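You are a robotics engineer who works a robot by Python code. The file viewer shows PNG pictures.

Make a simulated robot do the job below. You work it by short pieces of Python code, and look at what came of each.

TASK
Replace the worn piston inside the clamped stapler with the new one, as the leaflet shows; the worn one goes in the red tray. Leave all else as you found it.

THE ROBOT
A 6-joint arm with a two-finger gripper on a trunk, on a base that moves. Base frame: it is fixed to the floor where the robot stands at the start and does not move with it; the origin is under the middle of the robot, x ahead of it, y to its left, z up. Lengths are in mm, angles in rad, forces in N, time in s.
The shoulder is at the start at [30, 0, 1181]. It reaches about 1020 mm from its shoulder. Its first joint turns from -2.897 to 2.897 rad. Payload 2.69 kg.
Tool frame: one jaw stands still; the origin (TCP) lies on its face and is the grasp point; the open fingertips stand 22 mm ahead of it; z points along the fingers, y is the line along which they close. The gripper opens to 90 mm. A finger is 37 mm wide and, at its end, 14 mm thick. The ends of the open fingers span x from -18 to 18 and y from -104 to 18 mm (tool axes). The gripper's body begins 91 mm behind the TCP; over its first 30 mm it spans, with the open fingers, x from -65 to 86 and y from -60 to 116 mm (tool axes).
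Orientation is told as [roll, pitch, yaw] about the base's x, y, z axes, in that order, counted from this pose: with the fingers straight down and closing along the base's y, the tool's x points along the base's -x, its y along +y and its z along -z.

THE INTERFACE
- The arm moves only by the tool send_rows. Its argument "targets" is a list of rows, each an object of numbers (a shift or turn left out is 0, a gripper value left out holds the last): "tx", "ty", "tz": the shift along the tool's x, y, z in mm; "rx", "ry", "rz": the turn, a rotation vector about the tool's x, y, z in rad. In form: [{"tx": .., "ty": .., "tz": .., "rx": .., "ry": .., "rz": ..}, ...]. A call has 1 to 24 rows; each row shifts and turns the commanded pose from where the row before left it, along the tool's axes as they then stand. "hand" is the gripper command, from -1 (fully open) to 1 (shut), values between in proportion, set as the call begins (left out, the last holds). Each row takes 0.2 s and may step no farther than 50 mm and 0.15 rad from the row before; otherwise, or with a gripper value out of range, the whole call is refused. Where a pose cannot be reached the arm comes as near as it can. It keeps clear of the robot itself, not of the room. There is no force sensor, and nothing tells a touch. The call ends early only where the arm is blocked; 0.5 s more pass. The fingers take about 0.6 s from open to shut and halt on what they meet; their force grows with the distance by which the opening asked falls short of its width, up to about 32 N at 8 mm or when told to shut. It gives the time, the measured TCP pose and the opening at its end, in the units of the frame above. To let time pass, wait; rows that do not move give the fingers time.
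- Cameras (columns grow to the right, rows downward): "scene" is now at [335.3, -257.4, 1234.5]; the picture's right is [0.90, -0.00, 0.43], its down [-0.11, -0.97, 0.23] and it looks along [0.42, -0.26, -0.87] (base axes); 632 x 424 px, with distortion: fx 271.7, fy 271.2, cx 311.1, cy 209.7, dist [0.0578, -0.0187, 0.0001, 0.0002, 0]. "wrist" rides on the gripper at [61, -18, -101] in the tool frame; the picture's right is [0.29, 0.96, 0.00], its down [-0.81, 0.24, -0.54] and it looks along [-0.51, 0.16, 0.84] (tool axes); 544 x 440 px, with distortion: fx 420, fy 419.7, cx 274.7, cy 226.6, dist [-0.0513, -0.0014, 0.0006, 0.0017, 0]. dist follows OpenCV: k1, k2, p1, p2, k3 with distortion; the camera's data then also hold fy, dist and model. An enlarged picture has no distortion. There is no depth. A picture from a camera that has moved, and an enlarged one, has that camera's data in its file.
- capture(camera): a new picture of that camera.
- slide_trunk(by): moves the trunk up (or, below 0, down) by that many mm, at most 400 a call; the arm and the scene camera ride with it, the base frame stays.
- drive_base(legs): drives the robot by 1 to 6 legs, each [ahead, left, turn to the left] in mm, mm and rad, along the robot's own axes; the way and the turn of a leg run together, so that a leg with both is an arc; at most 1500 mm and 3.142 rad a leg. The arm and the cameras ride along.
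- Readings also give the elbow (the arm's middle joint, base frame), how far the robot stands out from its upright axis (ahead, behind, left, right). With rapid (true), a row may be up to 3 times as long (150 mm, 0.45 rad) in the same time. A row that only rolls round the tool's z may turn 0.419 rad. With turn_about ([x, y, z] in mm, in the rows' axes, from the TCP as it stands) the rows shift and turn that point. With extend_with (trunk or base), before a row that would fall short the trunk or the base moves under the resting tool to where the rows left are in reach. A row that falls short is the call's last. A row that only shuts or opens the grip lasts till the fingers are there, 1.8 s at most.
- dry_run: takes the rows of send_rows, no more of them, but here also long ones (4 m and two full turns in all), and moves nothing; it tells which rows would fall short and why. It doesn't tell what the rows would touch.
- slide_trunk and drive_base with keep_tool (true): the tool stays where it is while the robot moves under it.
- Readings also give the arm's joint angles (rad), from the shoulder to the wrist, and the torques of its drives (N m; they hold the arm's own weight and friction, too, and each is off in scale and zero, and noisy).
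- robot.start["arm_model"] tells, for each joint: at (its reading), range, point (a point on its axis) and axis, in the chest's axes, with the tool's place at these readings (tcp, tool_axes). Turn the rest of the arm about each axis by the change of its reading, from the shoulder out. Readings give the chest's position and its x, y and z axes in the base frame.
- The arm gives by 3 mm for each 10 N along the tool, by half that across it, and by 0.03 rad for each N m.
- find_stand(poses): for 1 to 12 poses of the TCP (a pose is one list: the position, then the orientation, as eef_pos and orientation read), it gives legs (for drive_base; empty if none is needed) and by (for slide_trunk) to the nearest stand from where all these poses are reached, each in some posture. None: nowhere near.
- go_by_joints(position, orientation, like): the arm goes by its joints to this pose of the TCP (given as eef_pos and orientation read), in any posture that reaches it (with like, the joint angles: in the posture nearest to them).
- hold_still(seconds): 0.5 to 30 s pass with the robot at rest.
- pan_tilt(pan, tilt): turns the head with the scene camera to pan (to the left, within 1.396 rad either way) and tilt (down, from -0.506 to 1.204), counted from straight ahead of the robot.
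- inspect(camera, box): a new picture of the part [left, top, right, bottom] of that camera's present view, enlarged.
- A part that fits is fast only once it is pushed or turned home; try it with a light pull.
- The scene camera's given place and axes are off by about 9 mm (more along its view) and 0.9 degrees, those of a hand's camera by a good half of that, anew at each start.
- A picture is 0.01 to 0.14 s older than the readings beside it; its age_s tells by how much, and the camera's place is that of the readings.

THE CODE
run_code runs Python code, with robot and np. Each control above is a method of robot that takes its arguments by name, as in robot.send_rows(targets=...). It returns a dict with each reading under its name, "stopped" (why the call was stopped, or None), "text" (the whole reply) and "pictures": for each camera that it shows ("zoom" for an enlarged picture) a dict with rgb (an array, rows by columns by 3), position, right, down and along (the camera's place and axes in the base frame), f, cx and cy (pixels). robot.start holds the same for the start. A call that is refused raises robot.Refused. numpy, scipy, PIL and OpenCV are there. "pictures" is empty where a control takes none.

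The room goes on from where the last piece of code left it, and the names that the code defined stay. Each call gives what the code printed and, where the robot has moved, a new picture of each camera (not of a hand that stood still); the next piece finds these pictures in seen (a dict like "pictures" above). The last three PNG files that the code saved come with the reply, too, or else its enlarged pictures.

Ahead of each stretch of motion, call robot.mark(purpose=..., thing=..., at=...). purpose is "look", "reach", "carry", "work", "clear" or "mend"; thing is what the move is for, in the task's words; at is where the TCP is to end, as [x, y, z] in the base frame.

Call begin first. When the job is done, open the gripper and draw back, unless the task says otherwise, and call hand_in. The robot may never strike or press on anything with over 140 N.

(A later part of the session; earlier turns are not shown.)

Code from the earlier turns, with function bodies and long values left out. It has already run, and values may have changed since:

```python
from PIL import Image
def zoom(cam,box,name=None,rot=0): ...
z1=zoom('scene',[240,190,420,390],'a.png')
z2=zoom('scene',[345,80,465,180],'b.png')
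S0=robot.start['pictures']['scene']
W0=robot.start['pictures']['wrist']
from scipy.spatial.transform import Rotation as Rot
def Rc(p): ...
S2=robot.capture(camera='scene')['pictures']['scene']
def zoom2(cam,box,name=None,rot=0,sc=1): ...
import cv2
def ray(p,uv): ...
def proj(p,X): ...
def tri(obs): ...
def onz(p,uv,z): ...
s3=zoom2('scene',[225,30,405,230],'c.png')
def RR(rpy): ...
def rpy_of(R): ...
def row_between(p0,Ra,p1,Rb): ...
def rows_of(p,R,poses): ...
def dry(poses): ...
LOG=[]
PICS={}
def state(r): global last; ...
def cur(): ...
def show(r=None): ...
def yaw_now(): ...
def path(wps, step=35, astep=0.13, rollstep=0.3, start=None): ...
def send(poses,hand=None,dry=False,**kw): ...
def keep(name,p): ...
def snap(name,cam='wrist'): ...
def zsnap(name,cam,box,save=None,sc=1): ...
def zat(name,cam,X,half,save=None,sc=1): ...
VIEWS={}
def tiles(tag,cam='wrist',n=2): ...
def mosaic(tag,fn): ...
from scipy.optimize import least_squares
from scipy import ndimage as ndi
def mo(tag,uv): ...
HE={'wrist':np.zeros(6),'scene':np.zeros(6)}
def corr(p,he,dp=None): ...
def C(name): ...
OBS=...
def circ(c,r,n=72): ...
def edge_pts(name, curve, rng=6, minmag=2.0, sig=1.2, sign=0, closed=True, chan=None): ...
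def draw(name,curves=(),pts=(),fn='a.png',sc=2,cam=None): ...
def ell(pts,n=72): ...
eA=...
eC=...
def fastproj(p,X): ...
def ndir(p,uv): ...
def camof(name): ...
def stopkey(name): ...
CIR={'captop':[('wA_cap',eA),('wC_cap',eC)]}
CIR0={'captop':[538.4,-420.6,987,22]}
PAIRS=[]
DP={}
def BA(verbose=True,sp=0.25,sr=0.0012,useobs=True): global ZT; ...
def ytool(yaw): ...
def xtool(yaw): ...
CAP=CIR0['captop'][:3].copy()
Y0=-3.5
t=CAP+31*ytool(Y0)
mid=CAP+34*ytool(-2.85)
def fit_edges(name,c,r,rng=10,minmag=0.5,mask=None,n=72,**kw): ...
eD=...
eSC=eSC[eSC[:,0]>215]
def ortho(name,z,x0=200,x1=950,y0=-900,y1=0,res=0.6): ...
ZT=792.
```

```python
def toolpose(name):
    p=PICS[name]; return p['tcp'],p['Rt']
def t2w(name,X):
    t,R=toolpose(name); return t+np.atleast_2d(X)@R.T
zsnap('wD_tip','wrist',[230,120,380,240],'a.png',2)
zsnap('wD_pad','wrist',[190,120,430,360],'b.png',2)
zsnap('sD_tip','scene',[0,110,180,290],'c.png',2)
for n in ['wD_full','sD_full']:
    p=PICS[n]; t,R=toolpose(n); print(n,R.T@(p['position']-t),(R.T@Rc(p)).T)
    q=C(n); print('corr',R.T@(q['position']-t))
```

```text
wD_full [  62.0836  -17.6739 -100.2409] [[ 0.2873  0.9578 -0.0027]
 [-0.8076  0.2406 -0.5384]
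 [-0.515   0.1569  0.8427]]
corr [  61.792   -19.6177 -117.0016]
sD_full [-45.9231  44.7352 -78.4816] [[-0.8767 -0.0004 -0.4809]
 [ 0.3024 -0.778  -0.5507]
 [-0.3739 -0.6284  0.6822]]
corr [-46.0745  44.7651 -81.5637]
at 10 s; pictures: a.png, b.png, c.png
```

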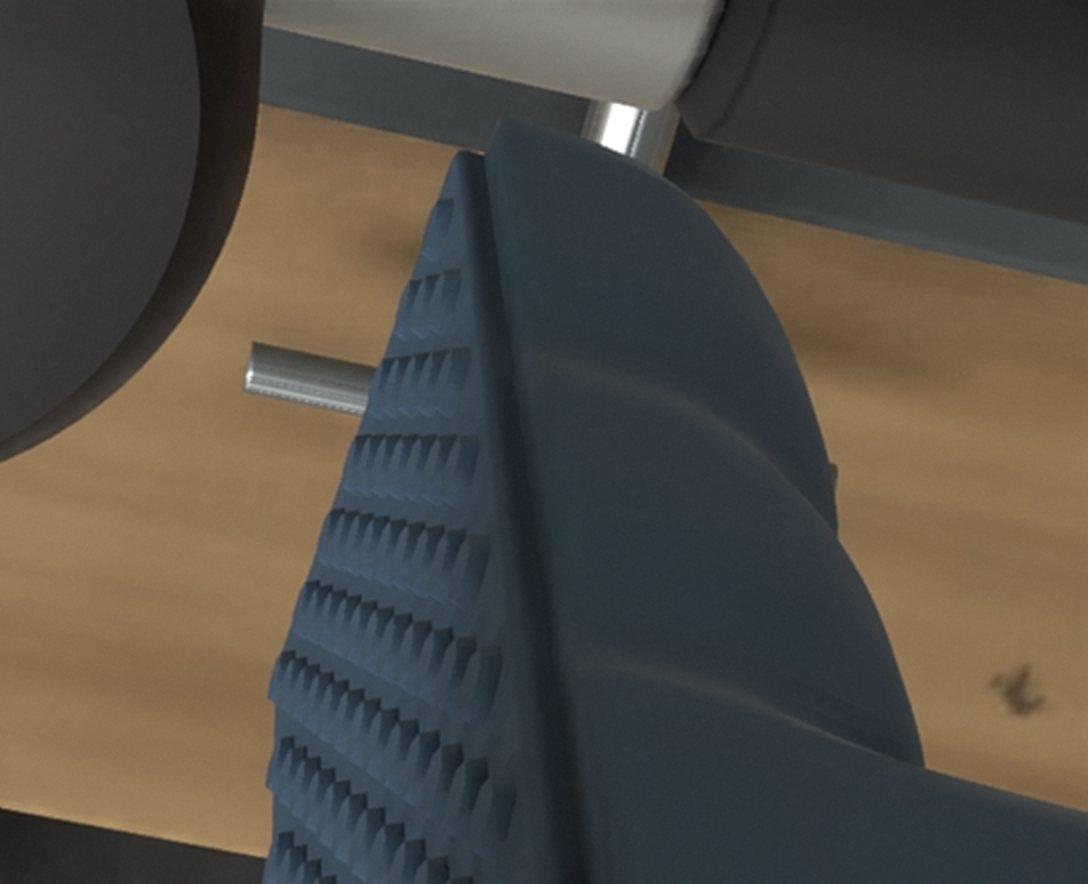

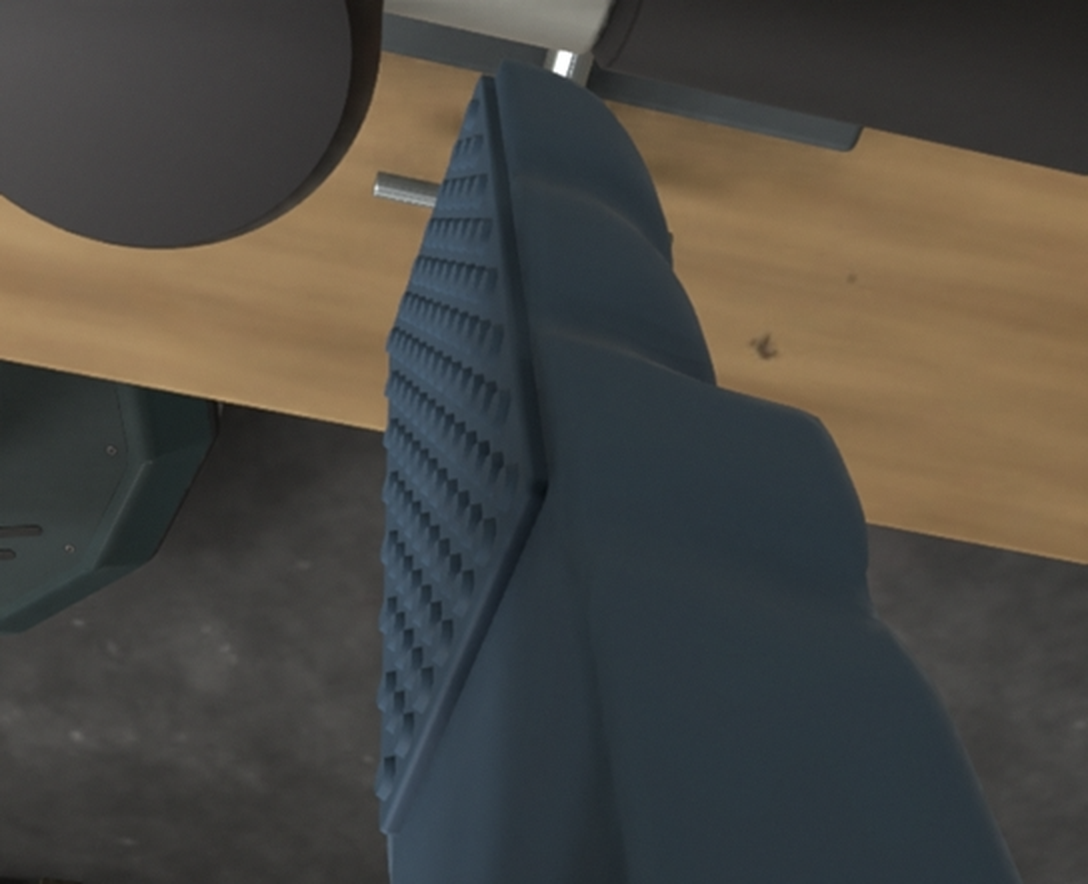

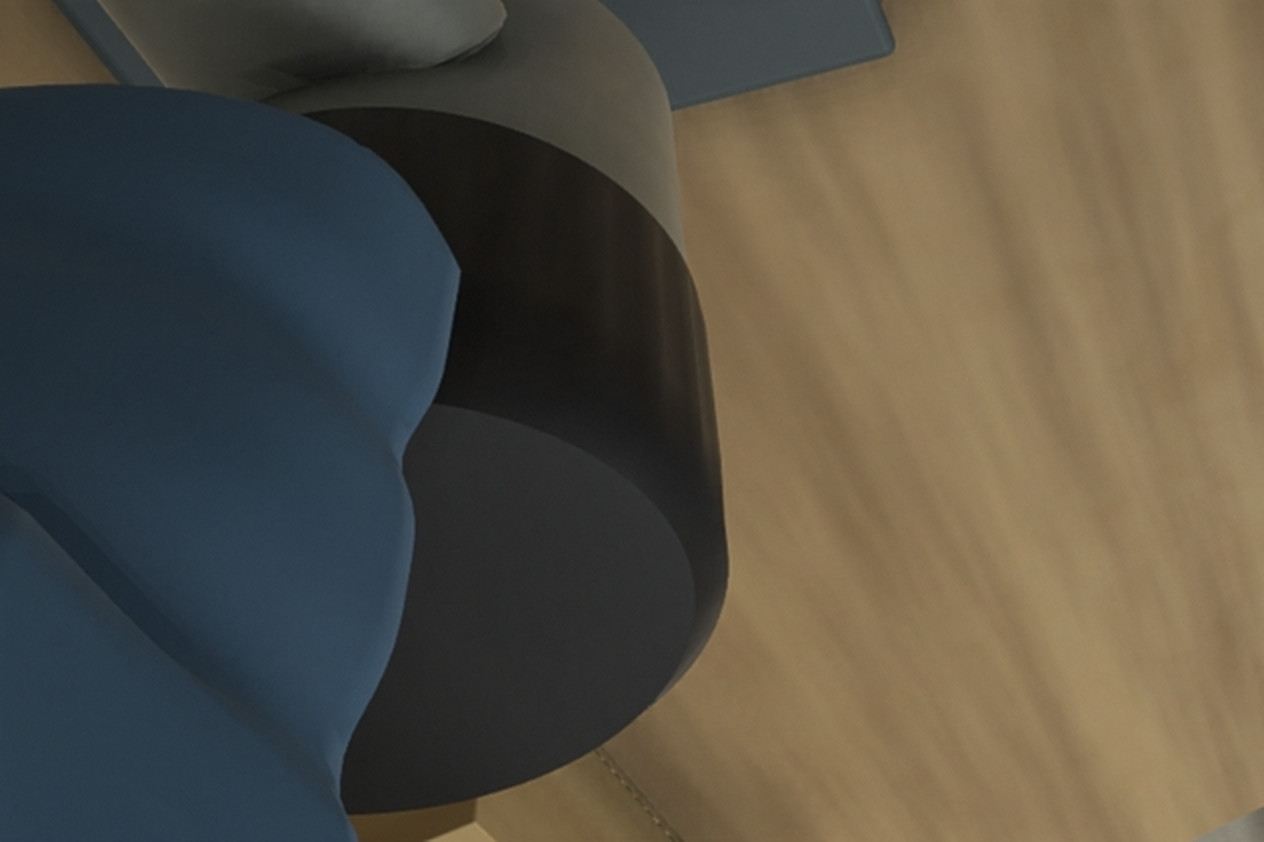

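```python
def intool(name):
    q=C(name); t,R=toolpose(name); q=dict(q); q['position']=R.T@(q['position']-t); M=R.T@Rc(q); q['right'],q['down'],q['along']=M.T; return q
q=intool('wD_pad')
pc={'near tip':(483,78),'far tip':(390,338),'near back':(540,487),'far back':(384,828),'finger tip near':(505,61)}
for yy in (0,0.5,1.0,1.5):
    print(yy,{k:(lambda o,v:(o+v*(yy-o[1])/v[1]).round(1))(*ray(q,((u+.5)/2-.5,(v_+.5)/2-.5))) for k,(u,v_) in pc.items()})
qs=intool('sD_tip')
o,v=ray(qs,(230,135))
for xx in(-17.5,-18.5): print('scene tip corner',o+v*(xx-o[0])/v[0])
o,v=ray(q,(252,30))
for xx in(17.5,18.5): print('wrist tip corner',o+v*(xx-o[0])/v[0])
```

```text
0 {'near tip': array([19.2,  0. ,  6.5]), 'far tip': array([-8.9,  0. ,  9.1]), 'near back': array([ 20.1,   0. , -53.8]), 'far back': array([ -8.5,   0. , -51.6]), 'finger tip near': array([23.7,  0. , -1.2])}
0.5 {'near tip': array([18.1,  0.5,  9.6]), 'far tip': array([-10.7,   0.5,  12.3]), 'near back': array([ 19. ,   0.5, -52.2]), 'far back': array([-10.3,   0.5, -49.9]), 'finger tip near': array([22.7,  0.5,  1.7])}
1.0 {'near tip': array([17. ,  1. , 12.8]), 'far tip': array([-12.5,   1. ,  15.5]), 'near back': array([ 18. ,   1. , -50.5]), 'far back': array([-12.1,   1. , -48.3]), 'finger tip near': array([21.7,  1. ,  4.7])}
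1.5 {'near tip': array([15.9,  1.5, 15.9]), 'far tip': array([-14.3,   1.5,  18.7]), 'near back': array([ 16.9,   1.5, -48.9]), 'far back': array([-13.9,   1.5, -46.6]), 'finger tip near': array([20.8,  1.5,  7.6])}
scene tip corner [-17.5     -2.8335  29.1814]
scene tip corner [-18.5     -1.1678  25.3058]
wrist tip corner [17.5     3.1354 17.6351]
wrist tip corner [18.5     2.6217 14.5953]
at 10 s; pictures: none, as the robot has not moved
```

```python
zsnap('sD_mv','scene',[70,330,220,424],'a.png',2)
qs=intool('sD_mv')
qf=intool('sD_full')
for uv in [(183,361),(202,378),(172,380),(92,405),(88,420)]:
    o,v=ray(qf,uv); print(uv,'x=-18',(o+v*(-18-o[0])/v[0]).round(1),'x=18',(o+v*(18-o[0])/v[0]).round(1),'y=-90',(o+v*(-90-o[1])/v[1]).round(1))
c=CIR0['captop']
draw('wD_cap',[fastproj(C('wD_cap'),circ([c[0],c[1],c[2]-4],25,120)),fastproj(C('wD_cap'),circ([c[0],c[1],c[2]-60],25,120))],fn='b.png')
draw('wA_cap',[fastproj(C('wA_cap'),circ([c[0],c[1],c[2]-4],25,120)),fastproj(C('wA_cap'),circ([c[0],c[1],c[2]-60],25,120))],fn='c.png')
```

```text
(183, 361) x=-18 [-18.  -93.7  -0.7] x=18 [  18.  -271.2  103.1] y=-90 [-18.7 -90.   -2.8]
(202, 378) x=-18 [ -18.  -134.9    7.9] x=18 [  18.  -365.2  122.6] y=-90 [-25.  -90.  -14.5]
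(172, 380) x=-18 [-18.  -71.1 -18.9] x=18 [  18.  -219.6   61.4] y=-90 [-13.4 -90.   -8.7]
(92, 405) x=-18 [-18.  -15.8 -45.8] x=18 [ 18.  -93.6   0.1] y=-90 [ 16.4 -90.   -2. ]
(88, 420) x=-18 [-18.  -14.9 -48.7] x=18 [ 18.  -91.3  -6.5] y=-90 [ 17.4 -90.   -7.2]
at 10 s; pictures: a.png, b.png, c.png
```

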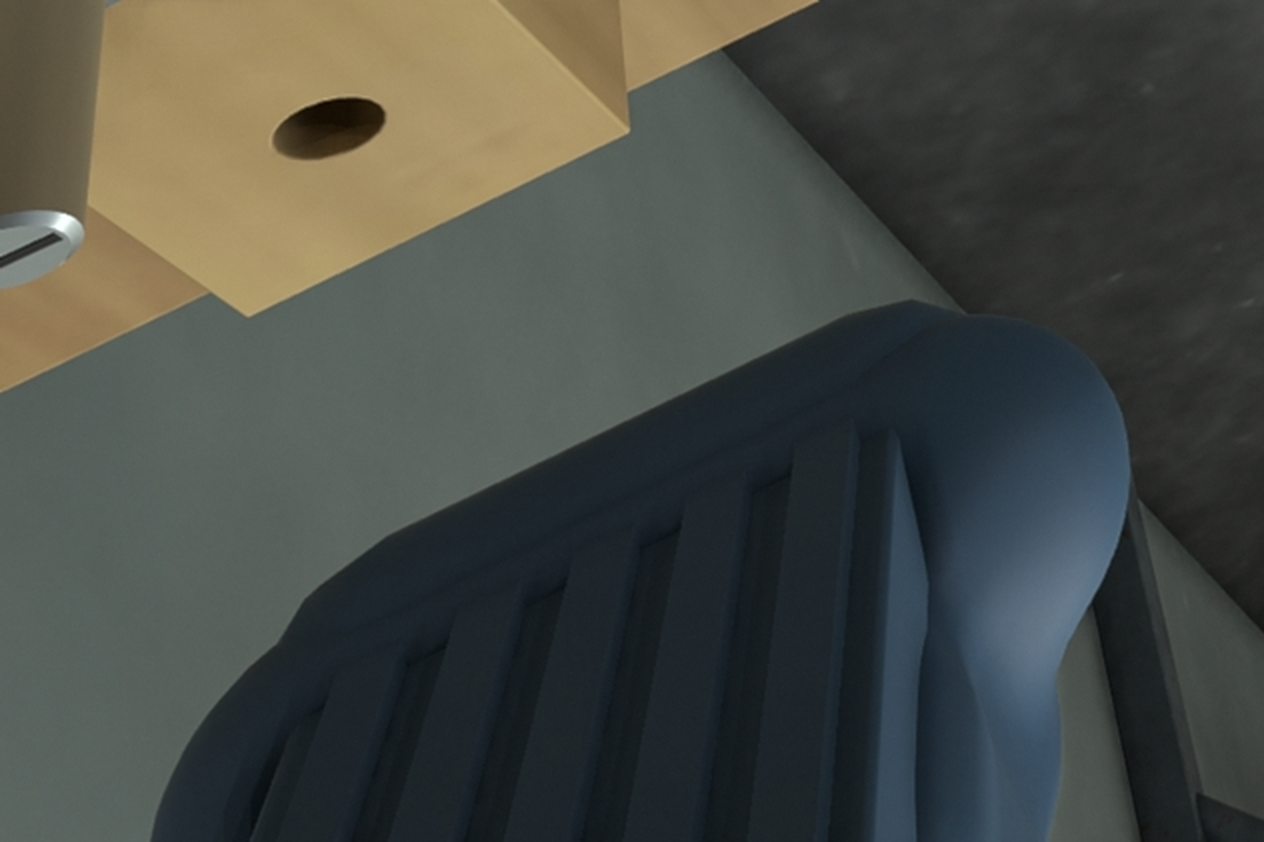

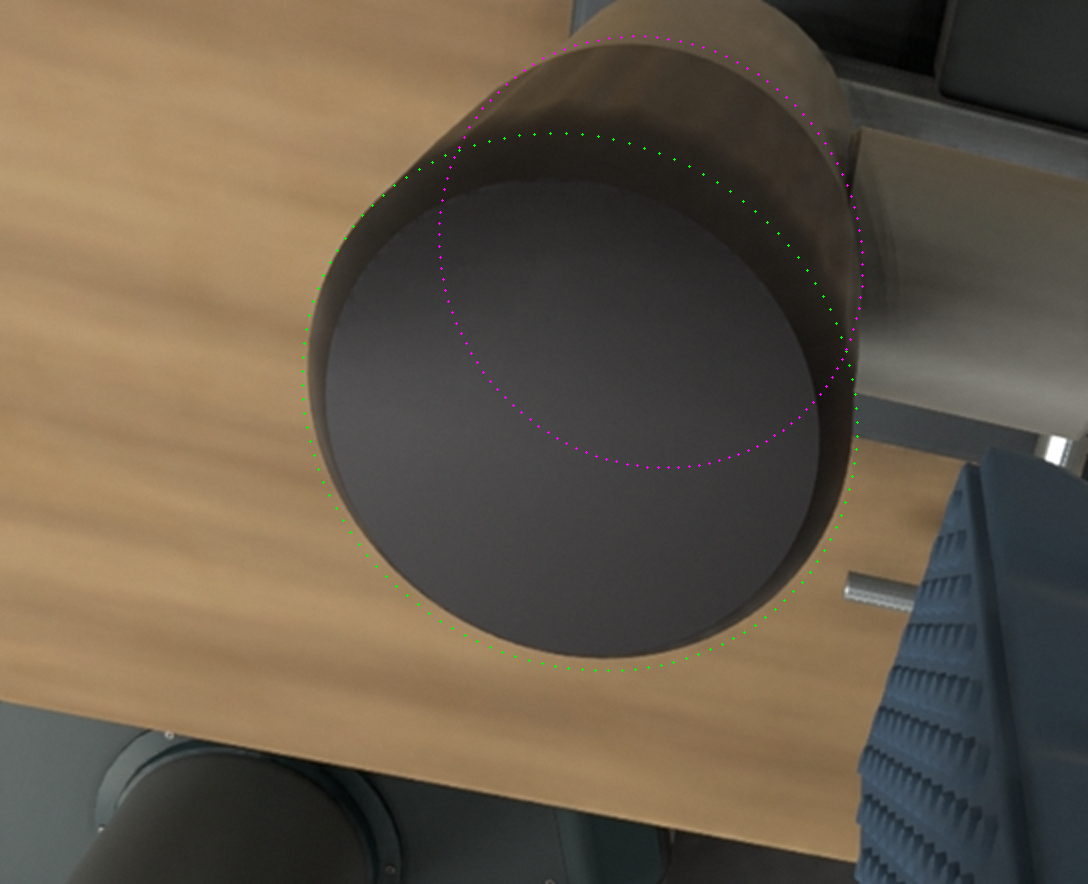

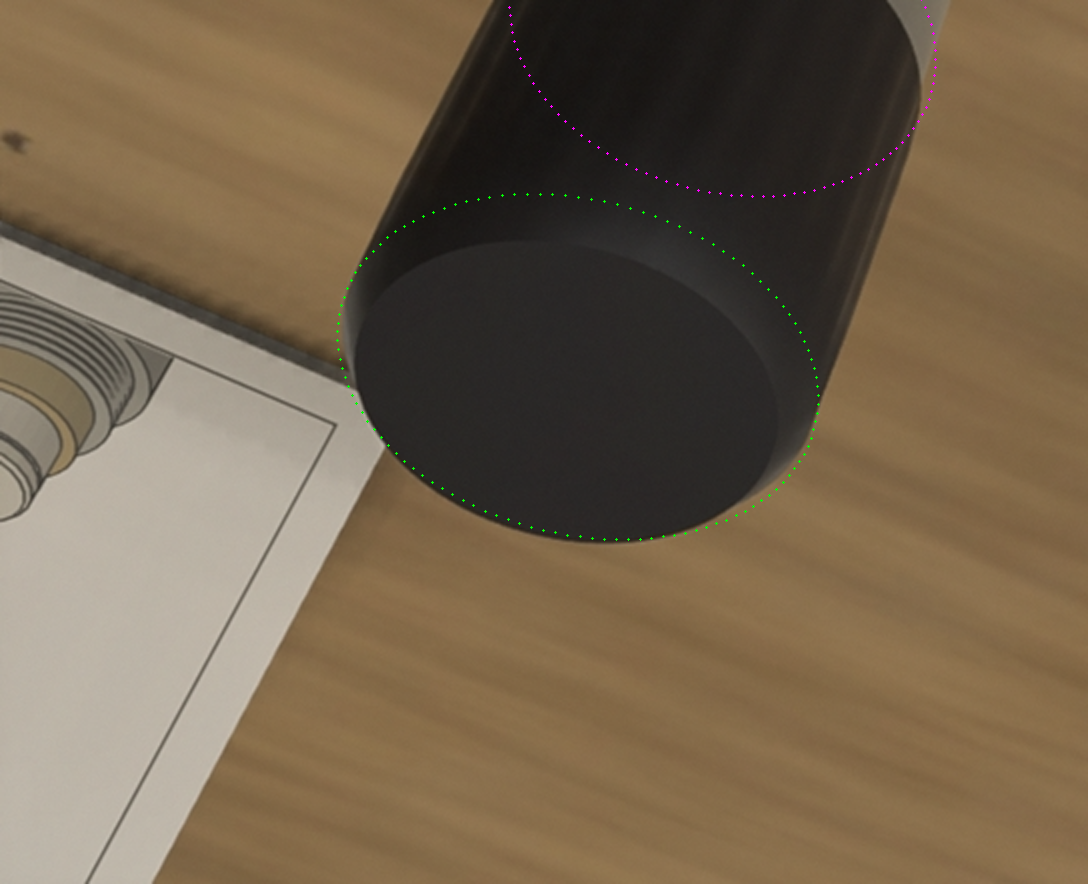

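```python
def plane_n(q,a,b):
    n=np.cross(ray(q,a)[1],ray(q,b)[1]); return n/np.linalg.norm(n)
h=lambda u:((u[0]+.5)/2-.5,(u[1]+.5)/2-.5)
n1=plane_n(qs,h((853,428)),h((829,840))); n2=plane_n(qs,h((402,655)),h((352,840))); n3=plane_n(qs,h((568,580)),h((531,840)))
d=np.cross(n1,n2); print(d/np.linalg.norm(d))
for n in (n1,n2,n3):
    d=np.cross(n,[1,0,0]); d/=np.linalg.norm(d); print(d,np.degrees(np.arctan(d[1]/d[2])))
zsnap('wD_hub','wrist',[0,260,222,440],'a.png',1.5)
for uv in [(0,307),(34,345),(34,404)]:
    o,v=ray(intool('wD_full'),uv); print((o+v*(22-o[0])/v[0]).round(1))
```

```text
[-0.0174 -0.4393  0.8982]
[ 0.      0.4787 -0.878 ] -28.6005741883169
[ 0.      0.4641 -0.8858] -27.649183586754237
[ 0.      0.3967 -0.9179] -23.374379231504253
[ 22.  -39.9 -82.7]
[ 22.  -34.2 -86.7]
[ 22.  -31.3 -93.2]
at 10 s; pictures: a.png
```

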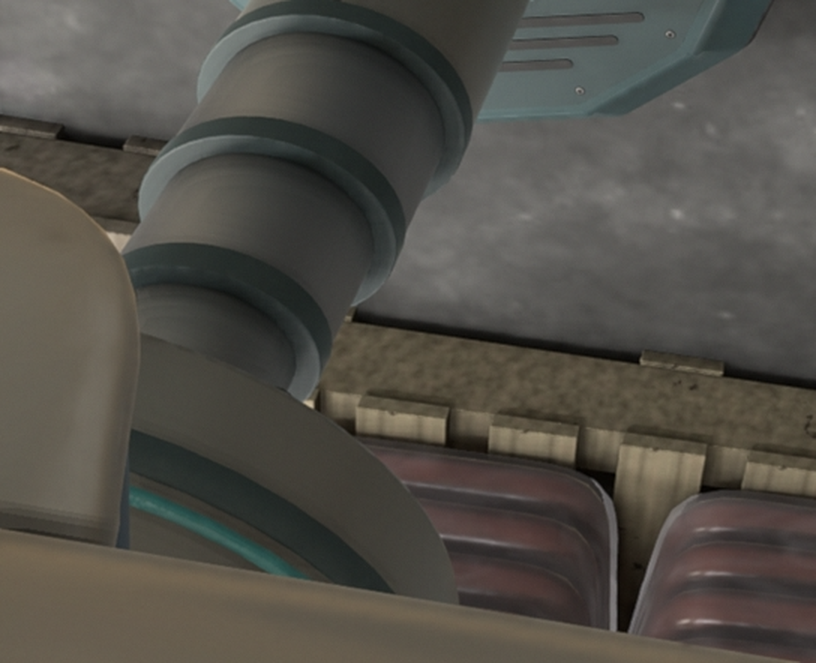

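```python
import inspect as _i
TZ=np.array([0.0,-0.5372,0.8434])  # tool z in wrist camera axes
def BA(verbose=True,sp=0.3,sr=0.0012):
    global ZT,PTS
    names=set()
    for o in OBS.values(): names|={n for n,_ in o}
    for o in CIR.values(): names|={n for n,_ in o}
    for a in PAIRS: names|={a[0],a[2]}
    names=sorted(names); stops=sorted({stopkey(n) for n in names})
    pk=list(OBS); ck=list(CIR)
    x0=np.r_[HE['wrist'],HE['scene'],ZT,np.zeros(6*len(stops)),np.concatenate([tri([(C(n),uv) for n,uv in OBS[k]])[0] for k in pk]),np.concatenate([CIR0[k] for k in ck])].astype(float)
    io=13; ip=io+6*len(stops); ic=ip+3*len(pk)
    ND={k:[ndir(PICS[n],e) for n,e in CIR[k]] for k in ck}
    NP=[(ndir(PICS[a[0]],a[1]),ndir(PICS[a[2]],a[3])) for a in PAIRS]
    si={n:stops.index(stopkey(n)) for n in names}
    def hit(c,d,z):
        v=d@Rc(c).T; return c['position'][:2]+v[:,:2]*((z-c['position'][2])/v[:,2])[:,None]
    rob=lambda r:np.sign(r)*np.sqrt(2*2.25*(np.sqrt(1+r*r/2.25)-1))
    def res(x,parts=False):
        cams={}
        for n in names:
            i=si[n]; cams[n]=corr(PICS[n],x[:6] if camof(n)=='wrist' else x[6:12],x[io+6*i:io+6*i+6])
        out={'prior':np.r_[x[:3]/3.5,x[3:6]/0.006,x[6:9]/7,x[9:12]/0.01,(x[:3]@TZ+2.5)/0.1,(x[12]-791)/20,(x[io:ip].reshape(-1,6)/np.array([sp]*3+[sr]*3)).ravel()]}
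        for j,k in enumerate(pk):
            out[k]=rob(np.concatenate([(fastproj(cams[n],x[ip+3*j:ip+3*j+3])[0]-uv)/(1.0 if 'dist' not in PICS[n] else 0.7) for n,uv in OBS[k]]))
        for j,k in enumerate(ck):
            c=x[ic+4*j:ic+4*j+4]
            for (n,e),d in zip(CIR[k],ND[k]):
                h=hit(cams[n],d,c[2]); dist=np.linalg.norm(c[:3]-cams[n]['position'])
                out[k+n]=rob((np.linalg.norm(h-c[:2],axis=1)-c[3])/(dist/PICS[n]['f']*0.6))/np.sqrt(len(e)/12)
        for j,(a,(da,db)) in enumerate(zip(PAIRS,NP)):
            dd=hit(cams[a[0]],da,x[12])-hit(cams[a[2]],db,x[12]); out['%s-%s'%(a[0],a[2])]=rob(np.einsum('nij,nj->ni',a[4],dd).ravel())
        return out if parts else np.concatenate(list(out.values()))
    s=least_squares(res,x0,x_scale='jac',max_nfev=30); x=s.x
    sd=np.sqrt(np.diag(np.linalg.inv(s.jac.T@s.jac)))
    HE['wrist']=x[:6].copy();HE['scene']=x[6:12].copy(); ZT=x[12]
    for i,k in enumerate(stops): DP[k]=x[io+6*i:io+6*i+6].copy()
    for j,k in enumerate(ck): CIR0[k]=x[ic+4*j:ic+4*j+4].copy()
    PTS={k:x[ip+3*j:ip+3*j+3].copy() for j,k in enumerate(pk)}
    print('wrist',x[:6],'+-',sd[:6]);print('scene',x[6:12],'+-',sd[6:12]); print('ZT',x[12],sd[12])
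    for j,k in enumerate(ck): print(k,x[ic+4*j:ic+4*j+4].round(2),sd[ic+4*j:ic+4*j+4].round(2))
    if verbose:
        for j,k in enumerate(pk): print(k,x[ip+3*j:ip+3*j+3].round(1))
        for k in stops: print(np.array(k),DP[k])
        print({k:round(float(np.sqrt(np.mean(v**2))),2) for k,v in res(x,True).items()})
OBS['T1']=[o for o in OBS['T1'] if o[0]!='sD_00']
BA(False)
def woodmask(im):
    f=im.astype(float); r,g,b=f[...,0],f[...,1],f[...,2]
    return (r>60)&(r>1.08*g)&(r<1.5*g)&(g>1.2*b)&(g<1.9*b)
_oc={}
def prep(name,z,res=0.8):
    im,xs,ys=ortho(name,z,res=res); m=ndi.binary_erosion(woodmask(cv2.GaussianBlur(im,(0,0),1.2)),iterations=8)
    X,Y=np.meshgrid(xs,ys); cp=C(name)['position']
    for ctr,rad in [((690,-258),85)]:
        for k in np.linspace(0,0.35,5):
            cc=np.array(ctr)+(np.array(ctr)-cp[:2])*k; m&=np.hypot(X-cc[0],Y-cc[1])>rad
    for k in np.linspace(0,0.9,6):
        cc=np.array([537,-421])+(np.array([537,-421])-cp[:2])*k; m&=np.hypot(X-cc[0],Y-cc[1])>30*(1+k)
    g=np.log(im.astype(np.float32).mean(2)+1); mf=m.astype(np.float32)
    a=cv2.GaussianBlur(g*mf,(0,0),1.5)/(cv2.GaussianBlur(mf,(0,0),1.5)+1e-6); b=cv2.GaussianBlur(g*mf,(0,0),9)/(cv2.GaussianBlur(mf,(0,0),9)+1e-6)
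    return ((a-b)*mf).astype(np.float32),m,xs,ys
def match(na,nb,A,B,z,hw=28,sr=7,stepp=44):
    ga,ma,xs,ys=A; gb,mb,_,_=B; res=xs[1]-xs[0]
    ok=ndi.minimum_filter(ma,2*hw+1)&ndi.minimum_filter(mb,2*(hw+sr)+1,mode='constant')
    PA=[];PB=[];W=[]; used=[]
    for j in range(hw+sr,len(ys)-hw-sr,11):
        for i in range(hw+sr,len(xs)-hw-sr,11):
            if not ok[j,i] or any(abs(i-a)<stepp and abs(j-b)<stepp for a,b in used): continue
            s=cv2.matchTemplate(gb[j-hw-sr:j+hw+sr+1,i-hw-sr:i+hw+sr+1],ga[j-hw:j+hw+1,i-hw:i+hw+1],cv2.TM_CCOEFF_NORMED)
            v,u=np.unravel_index(s.argmax(),s.shape)
            if s.max()<0.8 or min(u,v)<2 or max(u,v)>2*sr-2: continue
            w=s[v-1:v+2,u-1:u+2].astype(float); gx=(w[1,2]-w[1,0])/2; gy=(w[2,1]-w[0,1])/2
            H=-np.array([[w[1,2]-2*w[1,1]+w[1,0],(w[2,2]-w[2,0]-w[0,2]+w[0,0])/4],[(w[2,2]-w[2,0]-w[0,2]+w[0,0])/4,w[2,1]-2*w[1,1]+w[0,1]]])
            ev,V=np.linalg.eigh(H)
            if ev[0]<=1e-4: continue
            d=np.linalg.solve(H,[gx,gy])
            if abs(d).max()>2: continue
            sig=np.sqrt(0.2**2+(res*np.sqrt((1-s.max())*2/ev/40))**2)
            used.append((i,j)); PA.append([xs[i],ys[j],z]); PB.append([xs[i]+(u-sr+d[0])*res,ys[j]+(v-sr+d[1])*res,z]); W.append((V/sig).T)
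    if len(PA)>=2: return (na,fastproj(C(na),np.array(PA)),nb,fastproj(C(nb),np.array(PB)),np.array(W))
def matchall(names,against=None):
    z=ZT; P={n:prep(n,z) for n in set(names)|set(against or [])}
    done={(a[0],a[2]) for a in PAIRS}
    for a in names:
        for b in (against or names):
            if a==b or (a,b) in done or (b,a) in done: continue
            m=match(a,b,P[a],P[b],z); done.add((a,b))
            if m: PAIRS.append(m); print(a,b,len(m[1]),end='; ')
ZT=float(np.mean([PTS[k][2] for k in('knot1','knot2','knot1b')])); print(ZT)
FULL=['wA','wB_full','wC_full','wD_full','S0','sB_full','sC_full','sD_full']
matchall(FULL); BA()
```

```text
wrist [-2.0348  0.7144 -2.5439  0.0059  0.0045 -0.002 ] +- [0.4609 0.477  0.3126 0.0013 0.0014 0.0018]
scene [-5.5512 -6.4074  7.8743 -0.0064 -0.0118  0.0177] +- [0.3825 0.5143 0.4437 0.0017 0.0015 0.0021]
ZT 791.0 20.0
captop [ 537.23 -420.59  987.79   21.9 ] [0.32 0.28 0.61 0.07]
789.802392649713
wA wB_full 27; wA wC_full 7; wA S0 21; wA sB_full 5; wA sC_full 3; wA sD_full 4; wB_full wC_full 8; wB_full wD_full 5; wB_full S0 34; wB_full sB_full 17; wB_full sC_full 4; wB_full sD_full 10; wC_full wD_full 3; wC_full S0 8; wC_full sB_full 8; wC_full sC_full 4; wD_full S0 4; wD_full sB_full 5; wD_full sC_full 3; wD_full sD_full 4; S0 sB_full 16; S0 sC_full 4; S0 sD_full 25; sB_full sC_full 4; wrist [-0.1954 -5.0855 -6.9914  0.0008  0.0087  0.0007] +- [0.2518 0.2718 0.1745 0.0007 0.0007 0.0004]
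scene [-7.6864 -7.508   3.1493  0.0022 -0.0084  0.0102] +- [0.2539 0.2682 0.19   0.0008 0.0007 0.0003]
ZT 776.3746386549092 0.8143801890951019
captop [ 541.02 -419.44  981.3    22.81] [0.24 0.2  0.45 0.05]
knot1 [ 378.8 -534.2  777.2]
knot2 [ 729.6 -556.2  778.1]
T1 [ 446.3 -434.1  805.7]
T2 [ 426.4 -502.5  806. ]
btnr [ 665.6 -299.8  835.7]
btfr [ 715.2 -314.2  836.5]
bbnr [ 664.8 -300.2  768.8]
ptop [ 690.6 -276.8  891.9]
leafin [ 769.8 -494.6  790.6]
knot1b [ 398.8 -556.3  777. ]
hole [ 707.8 -216.5  845.9]
btnl [ 691.8 -180.1  846.2]
btfl [ 740.8 -194.5  846.3]
[ 289.  -345.2 1165.4] [-0.1959  0.2753  1.0877  0.0012 -0.0021  0.0024]
[ 401.6 -383.6 1117.5] [-0.3509 -0.7411  0.8625 -0.0017  0.0023  0.0012]
[ 523.1 -448.2 1032.4] [-0.8985  2.7586 -0.9682  0.0039 -0.0082 -0.0016]
[ 571.5 -430.3 1073.7] [ 1.4454 -2.2928 -0.9786  0.0053  0.0005 -0.0014]
{'prior': 3.15, 'knot1': 1.09, 'knot2': 0.83, 'T1': 1.32, 'T2': 0.78, 'btnr': 1.18, 'btfr': 1.43, 'bbnr': 0.32, 'ptop': 2.34, 'leafin': 0.79, 'knot1b': 0.81, 'hole': 0.34, 'btnl': 0.37, 'btfl': 0.79, 'captopwA_cap': 0.66, 'captopwC_cap': 0.78, 'captopwD_cap': 0.79, 'captopsC_cap': 0.88, 'wA-wB_full': 1.78, 'wA-wC_full': 0.87, 'wA-S0': 2.44, 'wA-sB_full': 1.39, 'wA-sC_full': 1.36, 'wA-sD_full': 3.13, 'wB_full-wC_full': 1.2, 'wB_full-wD_full': 2.31, 'wB_full-S0': 1.7, 'wB_full-sB_full': 1.17, 'wB_full-sC_full': 1.11, 'wB_full-sD_full': 2.17, 'wC_full-wD_full': 1.44, 'wC_full-S0': 2.39, 'wC_full-sB_full': 1.24, 'wC_full-sC_full': 1.15, 'wD_full-S0': 3.69, 'wD_full-sB_full': 1.58, 'wD_full-sC_full': 1.43, 'wD_full-sD_full': 4.94, 'S0-sB_full': 1.28, 'S0-sC_full': 1.6, 'S0-sD_full': 1.28, 'sB_full-sC_full': 0.76}
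at 10 s; pictures: none, as the robot has not moved
```

```python
PAIRS_bad=PAIRS[:]; PAIRS.clear(); BA(True); ZT=790.
for a in PAIRS_bad:
    def hit(n,uv):
        c=C(n); v=ndir(c,uv)@Rc(c).T; return c['position'][:2]+v[:,:2]*((ZT-c['position'][2])/v[:,2])[:,None]
    d=hit(a[0],a[1])-hit(a[2],a[3]); print(a[0],a[2],len(d),d.mean(0).round(2),d.std(0).round(2),np.abs(np.einsum('nij,nj->ni',a[4],d)).mean(0).round(1))
ims=[ortho(n,ZT,res=1.5)[0] for n in ['wA','wB_full','S0','sD_full','wD_full','wC_full']]
Image.fromarray(np.vstack([np.hstack(ims[:3]),np.hstack(ims[3:])])).save('a.png')
```

```text
wrist [-2.0348  0.7144 -2.5439  0.0059  0.0045 -0.002 ] +- [0.4609 0.477  0.3126 0.0013 0.0014 0.0018]
scene [-5.5511 -6.4072  7.8743 -0.0064 -0.0118  0.0177] +- [0.3825 0.5143 0.4437 0.0017 0.0015 0.0021]
ZT 791.0 20.0
captop [ 537.23 -420.59  987.79   21.9 ] [0.32 0.28 0.61 0.07]
knot1 [ 379.3 -532.6  789.6]
knot2 [ 719.8 -554.7  789.8]
T1 [ 444.9 -435.4  817.9]
T2 [ 425.4 -502.1  817.6]
btnr [ 652.8 -306.5  849.6]
btfr [ 697.9 -320.4  852.4]
bbnr [ 652.8 -307.2  784.5]
ptop [ 680.7 -284.6  899.9]
leafin [ 759.2 -494.7  801.2]
knot1b [ 399.1 -553.1  790. ]
hole [ 697.3 -227.1  854.5]
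btnl [ 682.4 -191.9  854.6]
btfl [ 729.1 -206.4  854.9]
[ 289.  -345.2 1165.4] [ 0.0322 -0.1923  0.0572 -0.0001 -0.0005  0.0009]
[ 401.6 -383.6 1117.5] [-0.1352 -0.1214  0.0975 -0.0001  0.0002 -0.0011]
[ 523.1 -448.2 1032.4] [-0.382   0.2301 -0.1823 -0.0003 -0.0003  0.0003]
[ 571.5 -430.3 1073.7] [ 0.4852  0.0835  0.0275 -0.0003 -0.0005 -0.001 ]
{'prior': 0.71, 'knot1': 1.32, 'knot2': 0.39, 'T1': 1.2, 'T2': 1.14, 'btnr': 0.17, 'btfr': 0.6, 'bbnr': 0.61, 'ptop': 1.18, 'leafin': 0.36, 'knot1b': 0.2, 'hole': 0.05, 'btnl': 0.21, 'btfl': 0.37, 'captopwA_cap': 0.26, 'captopwC_cap': 0.34, 'captopwD_cap': 0.67, 'captopsC_cap': 0.71}
wA wB_full 27 [-1.14 -1.37] [0.23 0.62] [3.  3.2]
wA wC_full 7 [-0.56 -1.44] [0.22 0.45] [2.7 0.9]
wA S0 21 [ 1.44 -2.29] [1.02 1.74] [3.  8.6]
wA sB_full 5 [ 0.44 -0.14] [0.47 0.77] [1.5 2.1]
wA sC_full 3 [ 1.54 -3.35] [0.45 0.54] [ 5.  11.1]
wA sD_full 4 [-0.04 -3.41] [0.26 0.6 ] [2.8 4.1]
wB_full wC_full 8 [ 0.06 -0.91] [0.36 1.14] [1.3 1.4]
wB_full wD_full 5 [-0.79  0.07] [0.23 0.96] [1.1 3.4]
wB_full S0 34 [ 2.41 -1.59] [1.03 2.  ] [ 3.1 11.7]
wB_full sB_full 17 [2.62 1.72] [1.06 1.49] [3.9 8.4]
wB_full sC_full 4 [ 2.96 -1.83] [0.64 0.23] [ 1.1 14.7]
wB_full sD_full 10 [ 0.12 -2.25] [0.68 0.68] [3. 4.]
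wC_full wD_full 3 [-0.69  0.25] [0.11 0.14] [0.2 3.3]
wC_full S0 8 [ 3.61 -3.17] [0.98 1.72] [ 3.7 18.8]
wC_full sB_full 8 [1.48 1.05] [0.73 0.95] [2.4 4.3]
wC_full sC_full 4 [ 2.8  -1.53] [0.69 0.3 ] [ 0.7 13.6]
wD_full S0 4 [ 2.03 -4.19] [0.27 0.42] [ 3.6 12.2]
wD_full sB_full 5 [2.28 0.18] [0.31 0.96] [1.6 8.9]
wD_full sC_full 3 [ 3.78 -1.72] [0.36 0.19] [ 0.8 17.5]
wD_full sD_full 4 [ 1.05 -3.27] [0.2  0.49] [6.7 9.4]
S0 sB_full 16 [-3.07  2.8 ] [0.58 0.95] [ 2.6 15.4]
S0 sC_full 4 [-2.29  0.89] [0.29 0.75] [ 0.8 10.1]
S0 sD_full 25 [-1.41  0.89] [0.42 0.82] [0.8 6.5]
sB_full sC_full 4 [ 1.43 -1.97] [0.06 0.25] [2.3 8.6]
at 10 s; pictures: a.png
```

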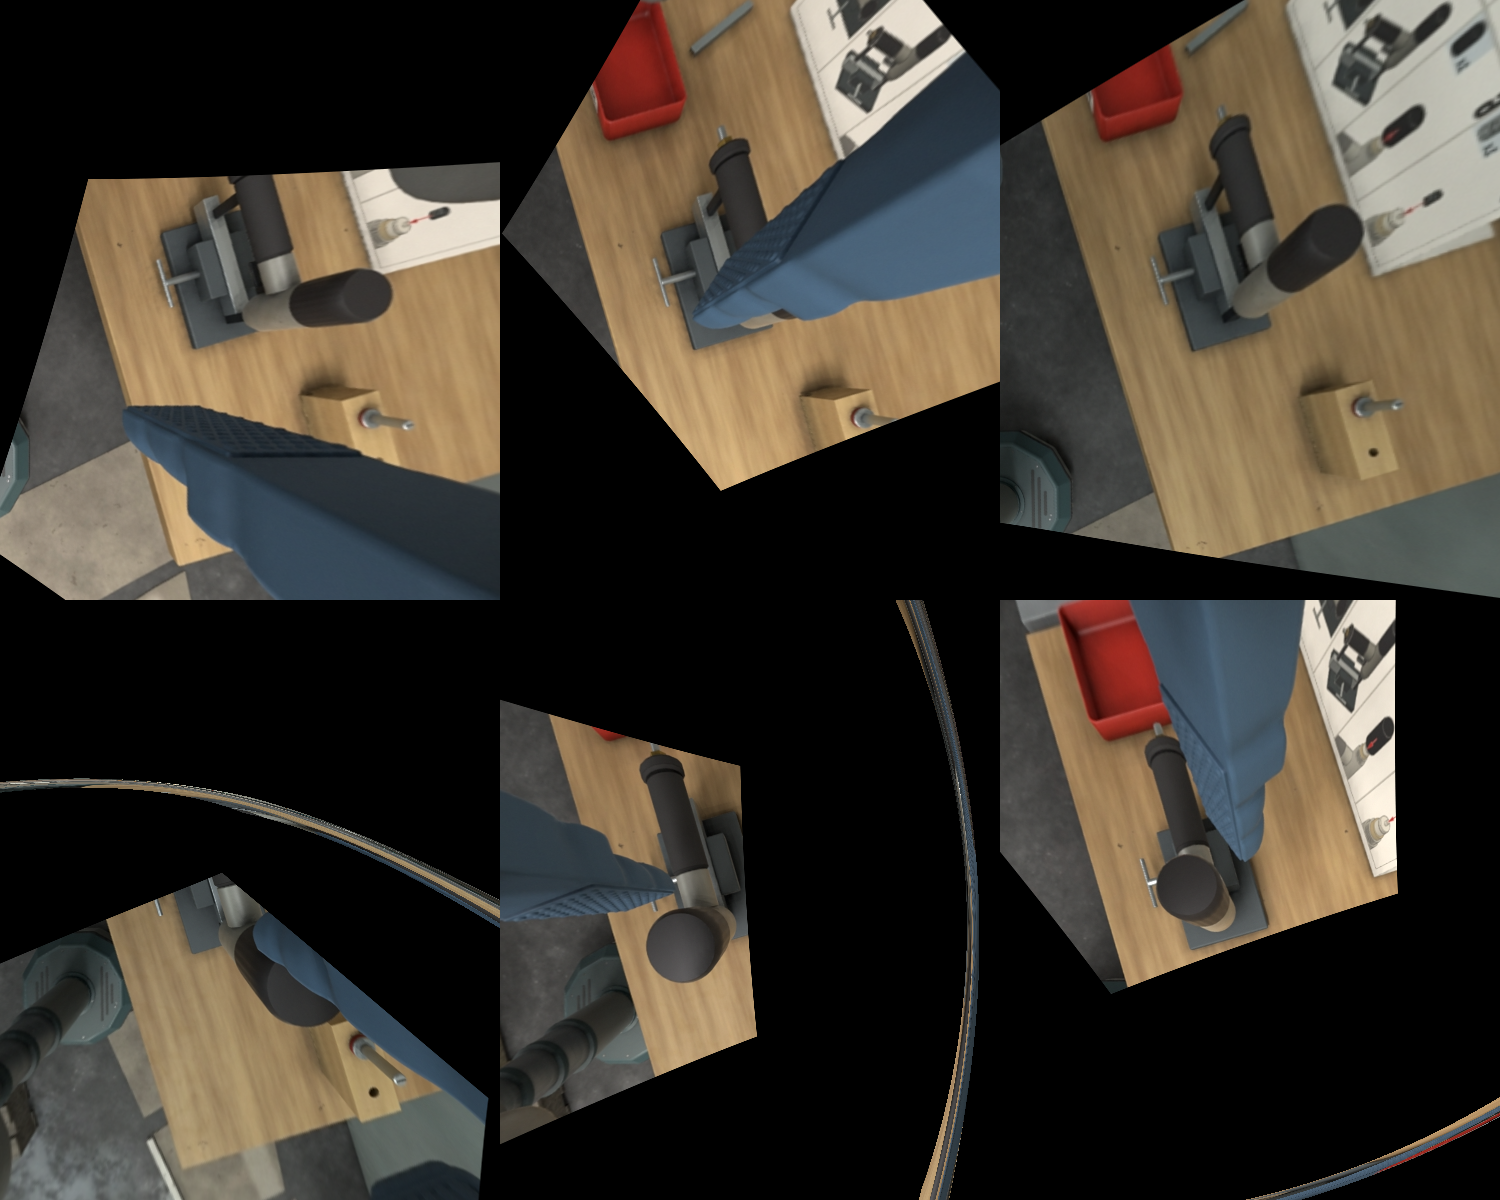

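```python
def cmp_zoom(full,tile):
    F=PICS[full];T=PICS[tile]; H,W=F['rgb'].shape[:2]
    U,V=np.meshgrid(np.arange(W),np.arange(H)); d=ndir(F,np.c_[U.ravel(),V.ravel()])@Rc(F).T
    uv=fastproj(T,T['position']+d*300).reshape(H,W,2).astype(np.float32)
    tg=cv2.GaussianBlur(T['rgb'].mean(2).astype(np.float32),(0,0),1.0)
    w=cv2.remap(tg,uv[...,0],uv[...,1],cv2.INTER_LINEAR,borderValue=-1); m=ndi.minimum_filter(w,3)>0
    g=F['rgb'].mean(2).astype(np.float32); hw=22; out=[]
    ok=ndi.minimum_filter(m,2*hw+1,mode='constant')
    for j in range(hw+4,H-hw-4,40):
        for i in range(hw+4,W-hw-4,50):
            if not ok[j,i]: continue
            s=cv2.matchTemplate(g[j-hw-4:j+hw+5,i-hw-4:i+hw+5],w[j-hw:j+hw+1,i-hw:i+hw+1],cv2.TM_CCOEFF_NORMED)
            v,u=np.unravel_index(s.argmax(),s.shape)
            if min(u,v)<1 or max(u,v)>7 or s.max()<0.9: continue
            ww=s[v-1:v+2,u-1:u+2].astype(float); gx=(ww[1,2]-ww[1,0])/2; gy=(ww[2,1]-ww[0,1])/2
            Hh=-np.array([[ww[1,2]-2*ww[1,1]+ww[1,0],(ww[2,2]-ww[2,0]-ww[0,2]+ww[0,0])/4],[(ww[2,2]-ww[2,0]-ww[0,2]+ww[0,0])/4,ww[2,1]-2*ww[1,1]+ww[0,1]]])
            if np.linalg.eigvalsh(Hh)[0]<0.01: continue
            dd=np.linalg.solve(Hh,[gx,gy]); out.append((i,j,round(u-4+dd[0],2),round(v-4+dd[1],2)))
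    return np.array(out)
for tag in ['wC','sD']:
    for t in VIEWS[tag]:
        o=cmp_zoom(tag+'_full',t); print(t,PICS[t]['f'],PICS[t]['cx'],PICS[t]['cy'],len(o),o[:,2:].mean(0),o[:,2:].std(0))
```

```text
wC_00 800.7 549.0 453.4 12 [-0.1425 -0.3275] [0.0932 0.1236]
wC_01 803.9 549.0 14.4 11 [-0.1464 -0.2073] [0.0661 0.1531]
wC_10 808.6 5.8 454.2 2 [-0.295 -0.43 ] [0.005 0.   ]
wC_11 812.1 5.6 13.7 5 [-0.23  -0.402] [0.0923 0.2385]
sD_00 553.2 614.9 416.5 12 [-0.1117 -0.    ] [0.1505 0.1038]
sD_01 553.8 615.2 -4.5 15 [-0.2133 -0.054 ] [0.0877 0.0726]
sD_10 553.2 -1.8 416.5 17 [-0.1459 -0.1171] [0.2538 0.2511]
sD_11 553.8 -2.2 -4.5 16 [-0.1619 -0.1294] [0.0811 0.0681]
at 10 s; pictures: none, as the robot has not moved
```

```python
HE={'wrist':np.r_[HE['wrist'],0],'scene':np.r_[HE['scene'],0],'sceneA':np.r_[HE['scene'],0]}
for n in ['S0','sz1','sz2']: PICS[n]['cam']='sceneA'
def corr(p,he,dp=None):
    q=dict(p)
    if '_R' not in p:
        u,_,vt=np.linalg.svd(Rc(p)); p['_R']=u@vt
    R=p['_R']
    pos=np.array(p['position'])+R@he[:3]; R=R@Rot.from_rotvec(he[3:6]).as_matrix()
    if dp is not None:
        D=Rot.from_rotvec(dp[3:]).as_matrix(); pos=p['tcp']+D@(pos-p['tcp'])+dp[:3]; R=D@R
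    q.pop('_R',None); q['position']=pos; q['right'],q['down'],q['along']=R.T
    q['cx']=p['cx']-.5; q['cy']=p['cy']-.5; q['f']=p['f']*(1+he[6])
    if 'fy' in p: q['fy']=p['fy']*(1+he[6])
    return q
def BA(verbose=True,sp=0.3,sr=0.0012,sf=0.005,pw=0.5):
    global ZT,PTS
    names=set()
    for o in OBS.values(): names|={n for n,_ in o}
    for o in CIR.values(): names|={n for n,_ in o}
    for a in PAIRS: names|={a[0],a[2]}
    names=sorted(names); stops=sorted({stopkey(n) for n in names})
    pk=list(OBS); ck=list(CIR); hk=list(HE); nh=7*len(hk)
    x0=np.r_[np.concatenate([HE[k] for k in hk]),ZT,np.zeros(6*len(stops)),np.concatenate([tri([(C(n),uv) for n,uv in OBS[k]])[0] for k in pk]),np.concatenate([CIR0[k] for k in ck])].astype(float)
    io=nh+1; ip=io+6*len(stops); ic=ip+3*len(pk)
    def nd(n,e): return ndir(corr(PICS[n],np.zeros(7)),e)
    ND={k:[nd(n,e) for n,e in CIR[k]] for k in ck}
    NP=[(nd(a[0],a[1]),nd(a[2],a[3])) for a in PAIRS]
    si={n:stops.index(stopkey(n)) for n in names}; hi={n:7*hk.index(camof(n)) for n in names}
    def hit(c,d,z):
        v=(d*[1,1,c['fs']])@Rc(c).T; return c['position'][:2]+v[:,:2]*((z-c['position'][2])/v[:,2])[:,None]
    rob=lambda r:np.sign(r)*np.sqrt(2*2.25*(np.sqrt(1+r*r/2.25)-1))
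    def res(x,parts=False):
        cams={}
        for n in names:
            i=si[n]; he=x[hi[n]:hi[n]+7]; cams[n]=corr(PICS[n],he,x[io+6*i:io+6*i+6]); cams[n]['fs']=1+he[6]
        pr=[x[:3]/3.5,x[3:6]/0.006,[x[6]/sf],x[7:10]/7,x[10:13]/0.01,[x[13]/sf]]
        for j in range(2,len(hk)): pr.append((x[7*j:7*j+7]-x[7:14])/np.array([5,5,5,.01,.01,.01,1e-4]))
        out={'prior':np.r_[np.concatenate(pr),(x[:3]@TZ+2.5)/0.1,(x[nh]-791)/20,(x[io:ip].reshape(-1,6)/np.array([sp]*3+[sr]*3)).ravel()]}
        for j,k in enumerate(pk):
            out[k]=rob(np.concatenate([(fastproj(cams[n],x[ip+3*j:ip+3*j+3])[0]-uv)/(1.0 if 'dist' not in PICS[n] else 0.7) for n,uv in OBS[k]]))
        for j,k in enumerate(ck):
            c=x[ic+4*j:ic+4*j+4]
            for (n,e),d in zip(CIR[k],ND[k]):
                h=hit(cams[n],d,c[2]); dist=np.linalg.norm(c[:3]-cams[n]['position'])
                out[k+n]=rob((np.linalg.norm(h-c[:2],axis=1)-c[3])/(dist/PICS[n]['f']*0.6))/np.sqrt(len(e)/12)
        for j,(a,(da,db)) in enumerate(zip(PAIRS,NP)):
            dd=hit(cams[a[0]],da,x[nh])-hit(cams[a[2]],db,x[nh]); out['%s-%s'%(a[0],a[2])]=pw*rob(np.einsum('nij,nj->ni',a[4],dd).ravel())
        return out if parts else np.concatenate(list(out.values()))
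    s=least_squares(res,x0,x_scale='jac',max_nfev=30); x=s.x
    sd=np.sqrt(np.diag(np.linalg.inv(s.jac.T@s.jac)))
    for j,k in enumerate(hk): HE[k]=x[7*j:7*j+7].copy(); print(k,HE[k],'+-',sd[7*j:7*j+7])
    ZT=x[nh]; print('ZT',ZT,sd[nh],'cost',s.cost)
    for i,k in enumerate(stops): DP[k]=x[io+6*i:io+6*i+6].copy()
    for j,k in enumerate(ck): CIR0[k]=x[ic+4*j:ic+4*j+4].copy()
    PTS={k:x[ip+3*j:ip+3*j+3].copy() for j,k in enumerate(pk)}
    for j,k in enumerate(ck): print(k,x[ic+4*j:ic+4*j+4].round(2),sd[ic+4*j:ic+4*j+4].round(2))
    if verbose:
        for j,k in enumerate(pk): print(k,x[ip+3*j:ip+3*j+3].round(1))
        for k in stops: print(np.array(k),DP[k])
        print({k:round(float(np.sqrt(np.mean(v**2))),2) for k,v in res(x,True).items()})
PAIRS[:]=PAIRS_bad; BA(sf=0.02)
```

```text
wrist [-2.3532  1.9669 -1.7134  0.0077  0.0031  0.0029 -0.0022] +- [0.42   0.4172 0.2769 0.0009 0.0014 0.0021 0.0017]
scene [-5.0348 -5.5219  8.9719  0.001  -0.0134  0.0119 -0.0048] +- [0.3935 0.4388 0.4399 0.0015 0.0017 0.0018 0.0017]
sceneA [-5.654   0.5427 12.8076  0.0018 -0.0106  0.014  -0.0048] +- [0.5944 0.7656 0.7733 0.0017 0.0013 0.0022 0.0017]
ZT 791.3505930446199 1.022079155565228 cost 157.57809352029182
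captop [ 536.76 -420.88  989.11   21.74] [0.29 0.29 0.64 0.06]
knot1 [ 379.2 -531.7  791.3]
knot2 [ 718.  -555.   791.5]
T1 [ 444.8 -435.3  819.3]
T2 [ 425.1 -501.2  819.7]
btnr [ 648.5 -307.9  855.6]
btfr [ 694.8 -321.7  856.5]
bbnr [ 649.9 -308.3  789.7]
ptop [ 678.  -286.6  903.4]
leafin [ 757.4 -495.4  802.9]
knot1b [ 398.3 -552.8  791.2]
hole [ 695.4 -229.4  857.3]
btnl [ 680.6 -194.5  857.2]
btfl [ 727.  -208.5  857.6]
[ 289.  -345.2 1165.4] [ 0.3441 -0.042   0.143   0.0014 -0.0011  0.0016]
[ 401.6 -383.6 1117.5] [-0.4313 -0.0581 -0.0976 -0.0001  0.0011  0.0006]
[ 523.1 -448.2 1032.4] [-0.3132 -0.1043  0.0768 -0.0017 -0.0024 -0.0018]
[ 571.5 -430.3 1073.7] [ 0.4005  0.2043 -0.1222 -0.0008  0.0018 -0.0006]
{'prior': 0.87, 'knot1': 0.8, 'knot2': 0.31, 'T1': 1.0, 'T2': 0.68, 'btnr': 0.23, 'btfr': 0.62, 'bbnr': 0.56, 'ptop': 0.85, 'leafin': 0.04, 'knot1b': 0.11, 'hole': 0.03, 'btnl': 0.04, 'btfl': 0.28, 'captopwA_cap': 0.32, 'captopwC_cap': 0.35, 'captopwD_cap': 0.67, 'captopsC_cap': 0.69, 'wA-wB_full': 0.34, 'wA-wC_full': 0.33, 'wA-S0': 0.32, 'wA-sB_full': 0.58, 'wA-sC_full': 0.94, 'wA-sD_full': 0.85, 'wB_full-wC_full': 0.47, 'wB_full-wD_full': 1.1, 'wB_full-S0': 0.31, 'wB_full-sB_full': 0.5, 'wB_full-sC_full': 0.65, 'wB_full-sD_full': 0.85, 'wC_full-wD_full': 0.27, 'wC_full-S0': 0.3, 'wC_full-sB_full': 0.49, 'wC_full-sC_full': 0.56, 'wD_full-S0': 1.55, 'wD_full-sB_full': 0.64, 'wD_full-sC_full': 0.49, 'wD_full-sD_full': 2.23, 'S0-sB_full': 0.39, 'S0-sC_full': 0.36, 'S0-sD_full': 0.64, 'sB_full-sC_full': 0.21}
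at 10 s; pictures: none, as the robot has not moved
```

```python
for n in ['wA','wB_full','wC_full','wD_full','S2','sB_full','sC_full','sD_full']:
    p=PICS[n]; t,R=toolpose(n); M=R.T@Rc(p)
    if n in('wA','S2'): M0=M
    print(n,(R.T@(p['position']-t)).round(2),Rot.from_matrix(M@M0.T).as_rotvec().round(4))
for a,b in [('wA','S2'),('wB_full','sB_full'),('wC_full','sC_full'),('wD_full','sD_full')]:
    p,q=PICS[a],PICS[b]; print(Rc(p).T@(q['position']-p['position']),Rot.from_matrix(Rc(p).T@Rc(q)).as_rotvec())
c=robot.capture(camera='wrist'); print(c['text'],c.keys())
print(W0['position'],W0['along'],PICS['wA']['position'],PICS['wA']['along'])
for l in LOG: print(l['eef_pos'],l['orientation'],l['joint angles'],l['chest position'],l['chest axes'],l['robot x, y, heading'])
```

```text
wA [  59.69  -18.66 -102.38] [ 0.  0. -0.]
wB_full [  61.03  -17.87 -100.49] [ 0.0024 -0.0008  0.0006]
wC_full [  60.08  -17.89 -100.83] [ 0.0021 -0.0019  0.0003]
wD_full [  62.08  -17.67 -100.24] [-0.0022 -0.0029  0.0023]
S2 [-46.29  44.85 -80.19] [ 0. -0. -0.]
sB_full [-45.3   44.04 -77.93] [0.003  0.0003 0.0015]
sC_full [-46.07  44.59 -78.98] [ 0.0018 -0.0011  0.0013]
sD_full [-45.92  44.74 -78.48] [ 0.0006 -0.0009  0.0009]
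[30.0775 89.2899 82.9554] [-0.5454 -0.784   1.6884]
[28.5739 88.9938 83.1249] [-0.545  -0.7859  1.6883]
[29.1329 89.2822 82.6345] [-0.5446 -0.7851  1.6891]
[28.6821 90.5303 83.7541] [-0.5452 -0.786   1.6849]
taken dict_keys(['stopped', 'text', 'taken', 'pictures'])
[ 229.2 -363.5 1268.2] [ 0.5116  0.1548 -0.8451] [ 229.5 -363.8 1267.9] [ 0.5108  0.1557 -0.8455]
[289.0, -345.2, 1165.4] [0.0, 0.002, -0.001] [0.927, 0.136, 0.0, 2.014, 0.0, 0.991, -0.927] [1.3, -0.8, 1180.1] [[1.0, 0.0, -0.0015], [0.0, 1.0, 0.0014], [0.0015, -0.0014, 1.0]] [1.1, 0.1, -0.0]
[401.6, -383.6, 1117.5] [0.004, -0.002, -0.999] [0.805, 0.412, 0.0, 1.765, 0.003, 0.96, 0.194] [3.0, -2.3, 1181.0] [[1.0, 0.0, -0.0022], [0.0, 1.0, 0.0019], [0.0022, -0.0019, 1.0]] [1.1, 0.1, -0.0]
[571.5, -430.3, 1073.7] [-0.004, 0.0, -2.203] [0.672, 0.834, 0.0, 1.138, -0.002, 1.169, 1.532] [3.5, -2.7, 1180.5] [[1.0, 0.0, -0.0033], [0.0, 1.0, 0.0023], [0.0033, -0.0023, 1.0]] [1.1, 0.1, -0.0]
[523.1, -448.2, 1032.4] [-0.002, 0.002, 2.787] [0.738, 0.808, 0.0, 1.307, 0.002, 1.021, 2.756] [3.1, -2.8, 1180.5] [[1.0, 0.0, -0.0029], [0.0, 1.0, 0.0023], [0.0029, -0.0023, 1.0]] [1.1, 0.1, -0.0]
at 10 s; pictures: none, as the robot has not moved
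```

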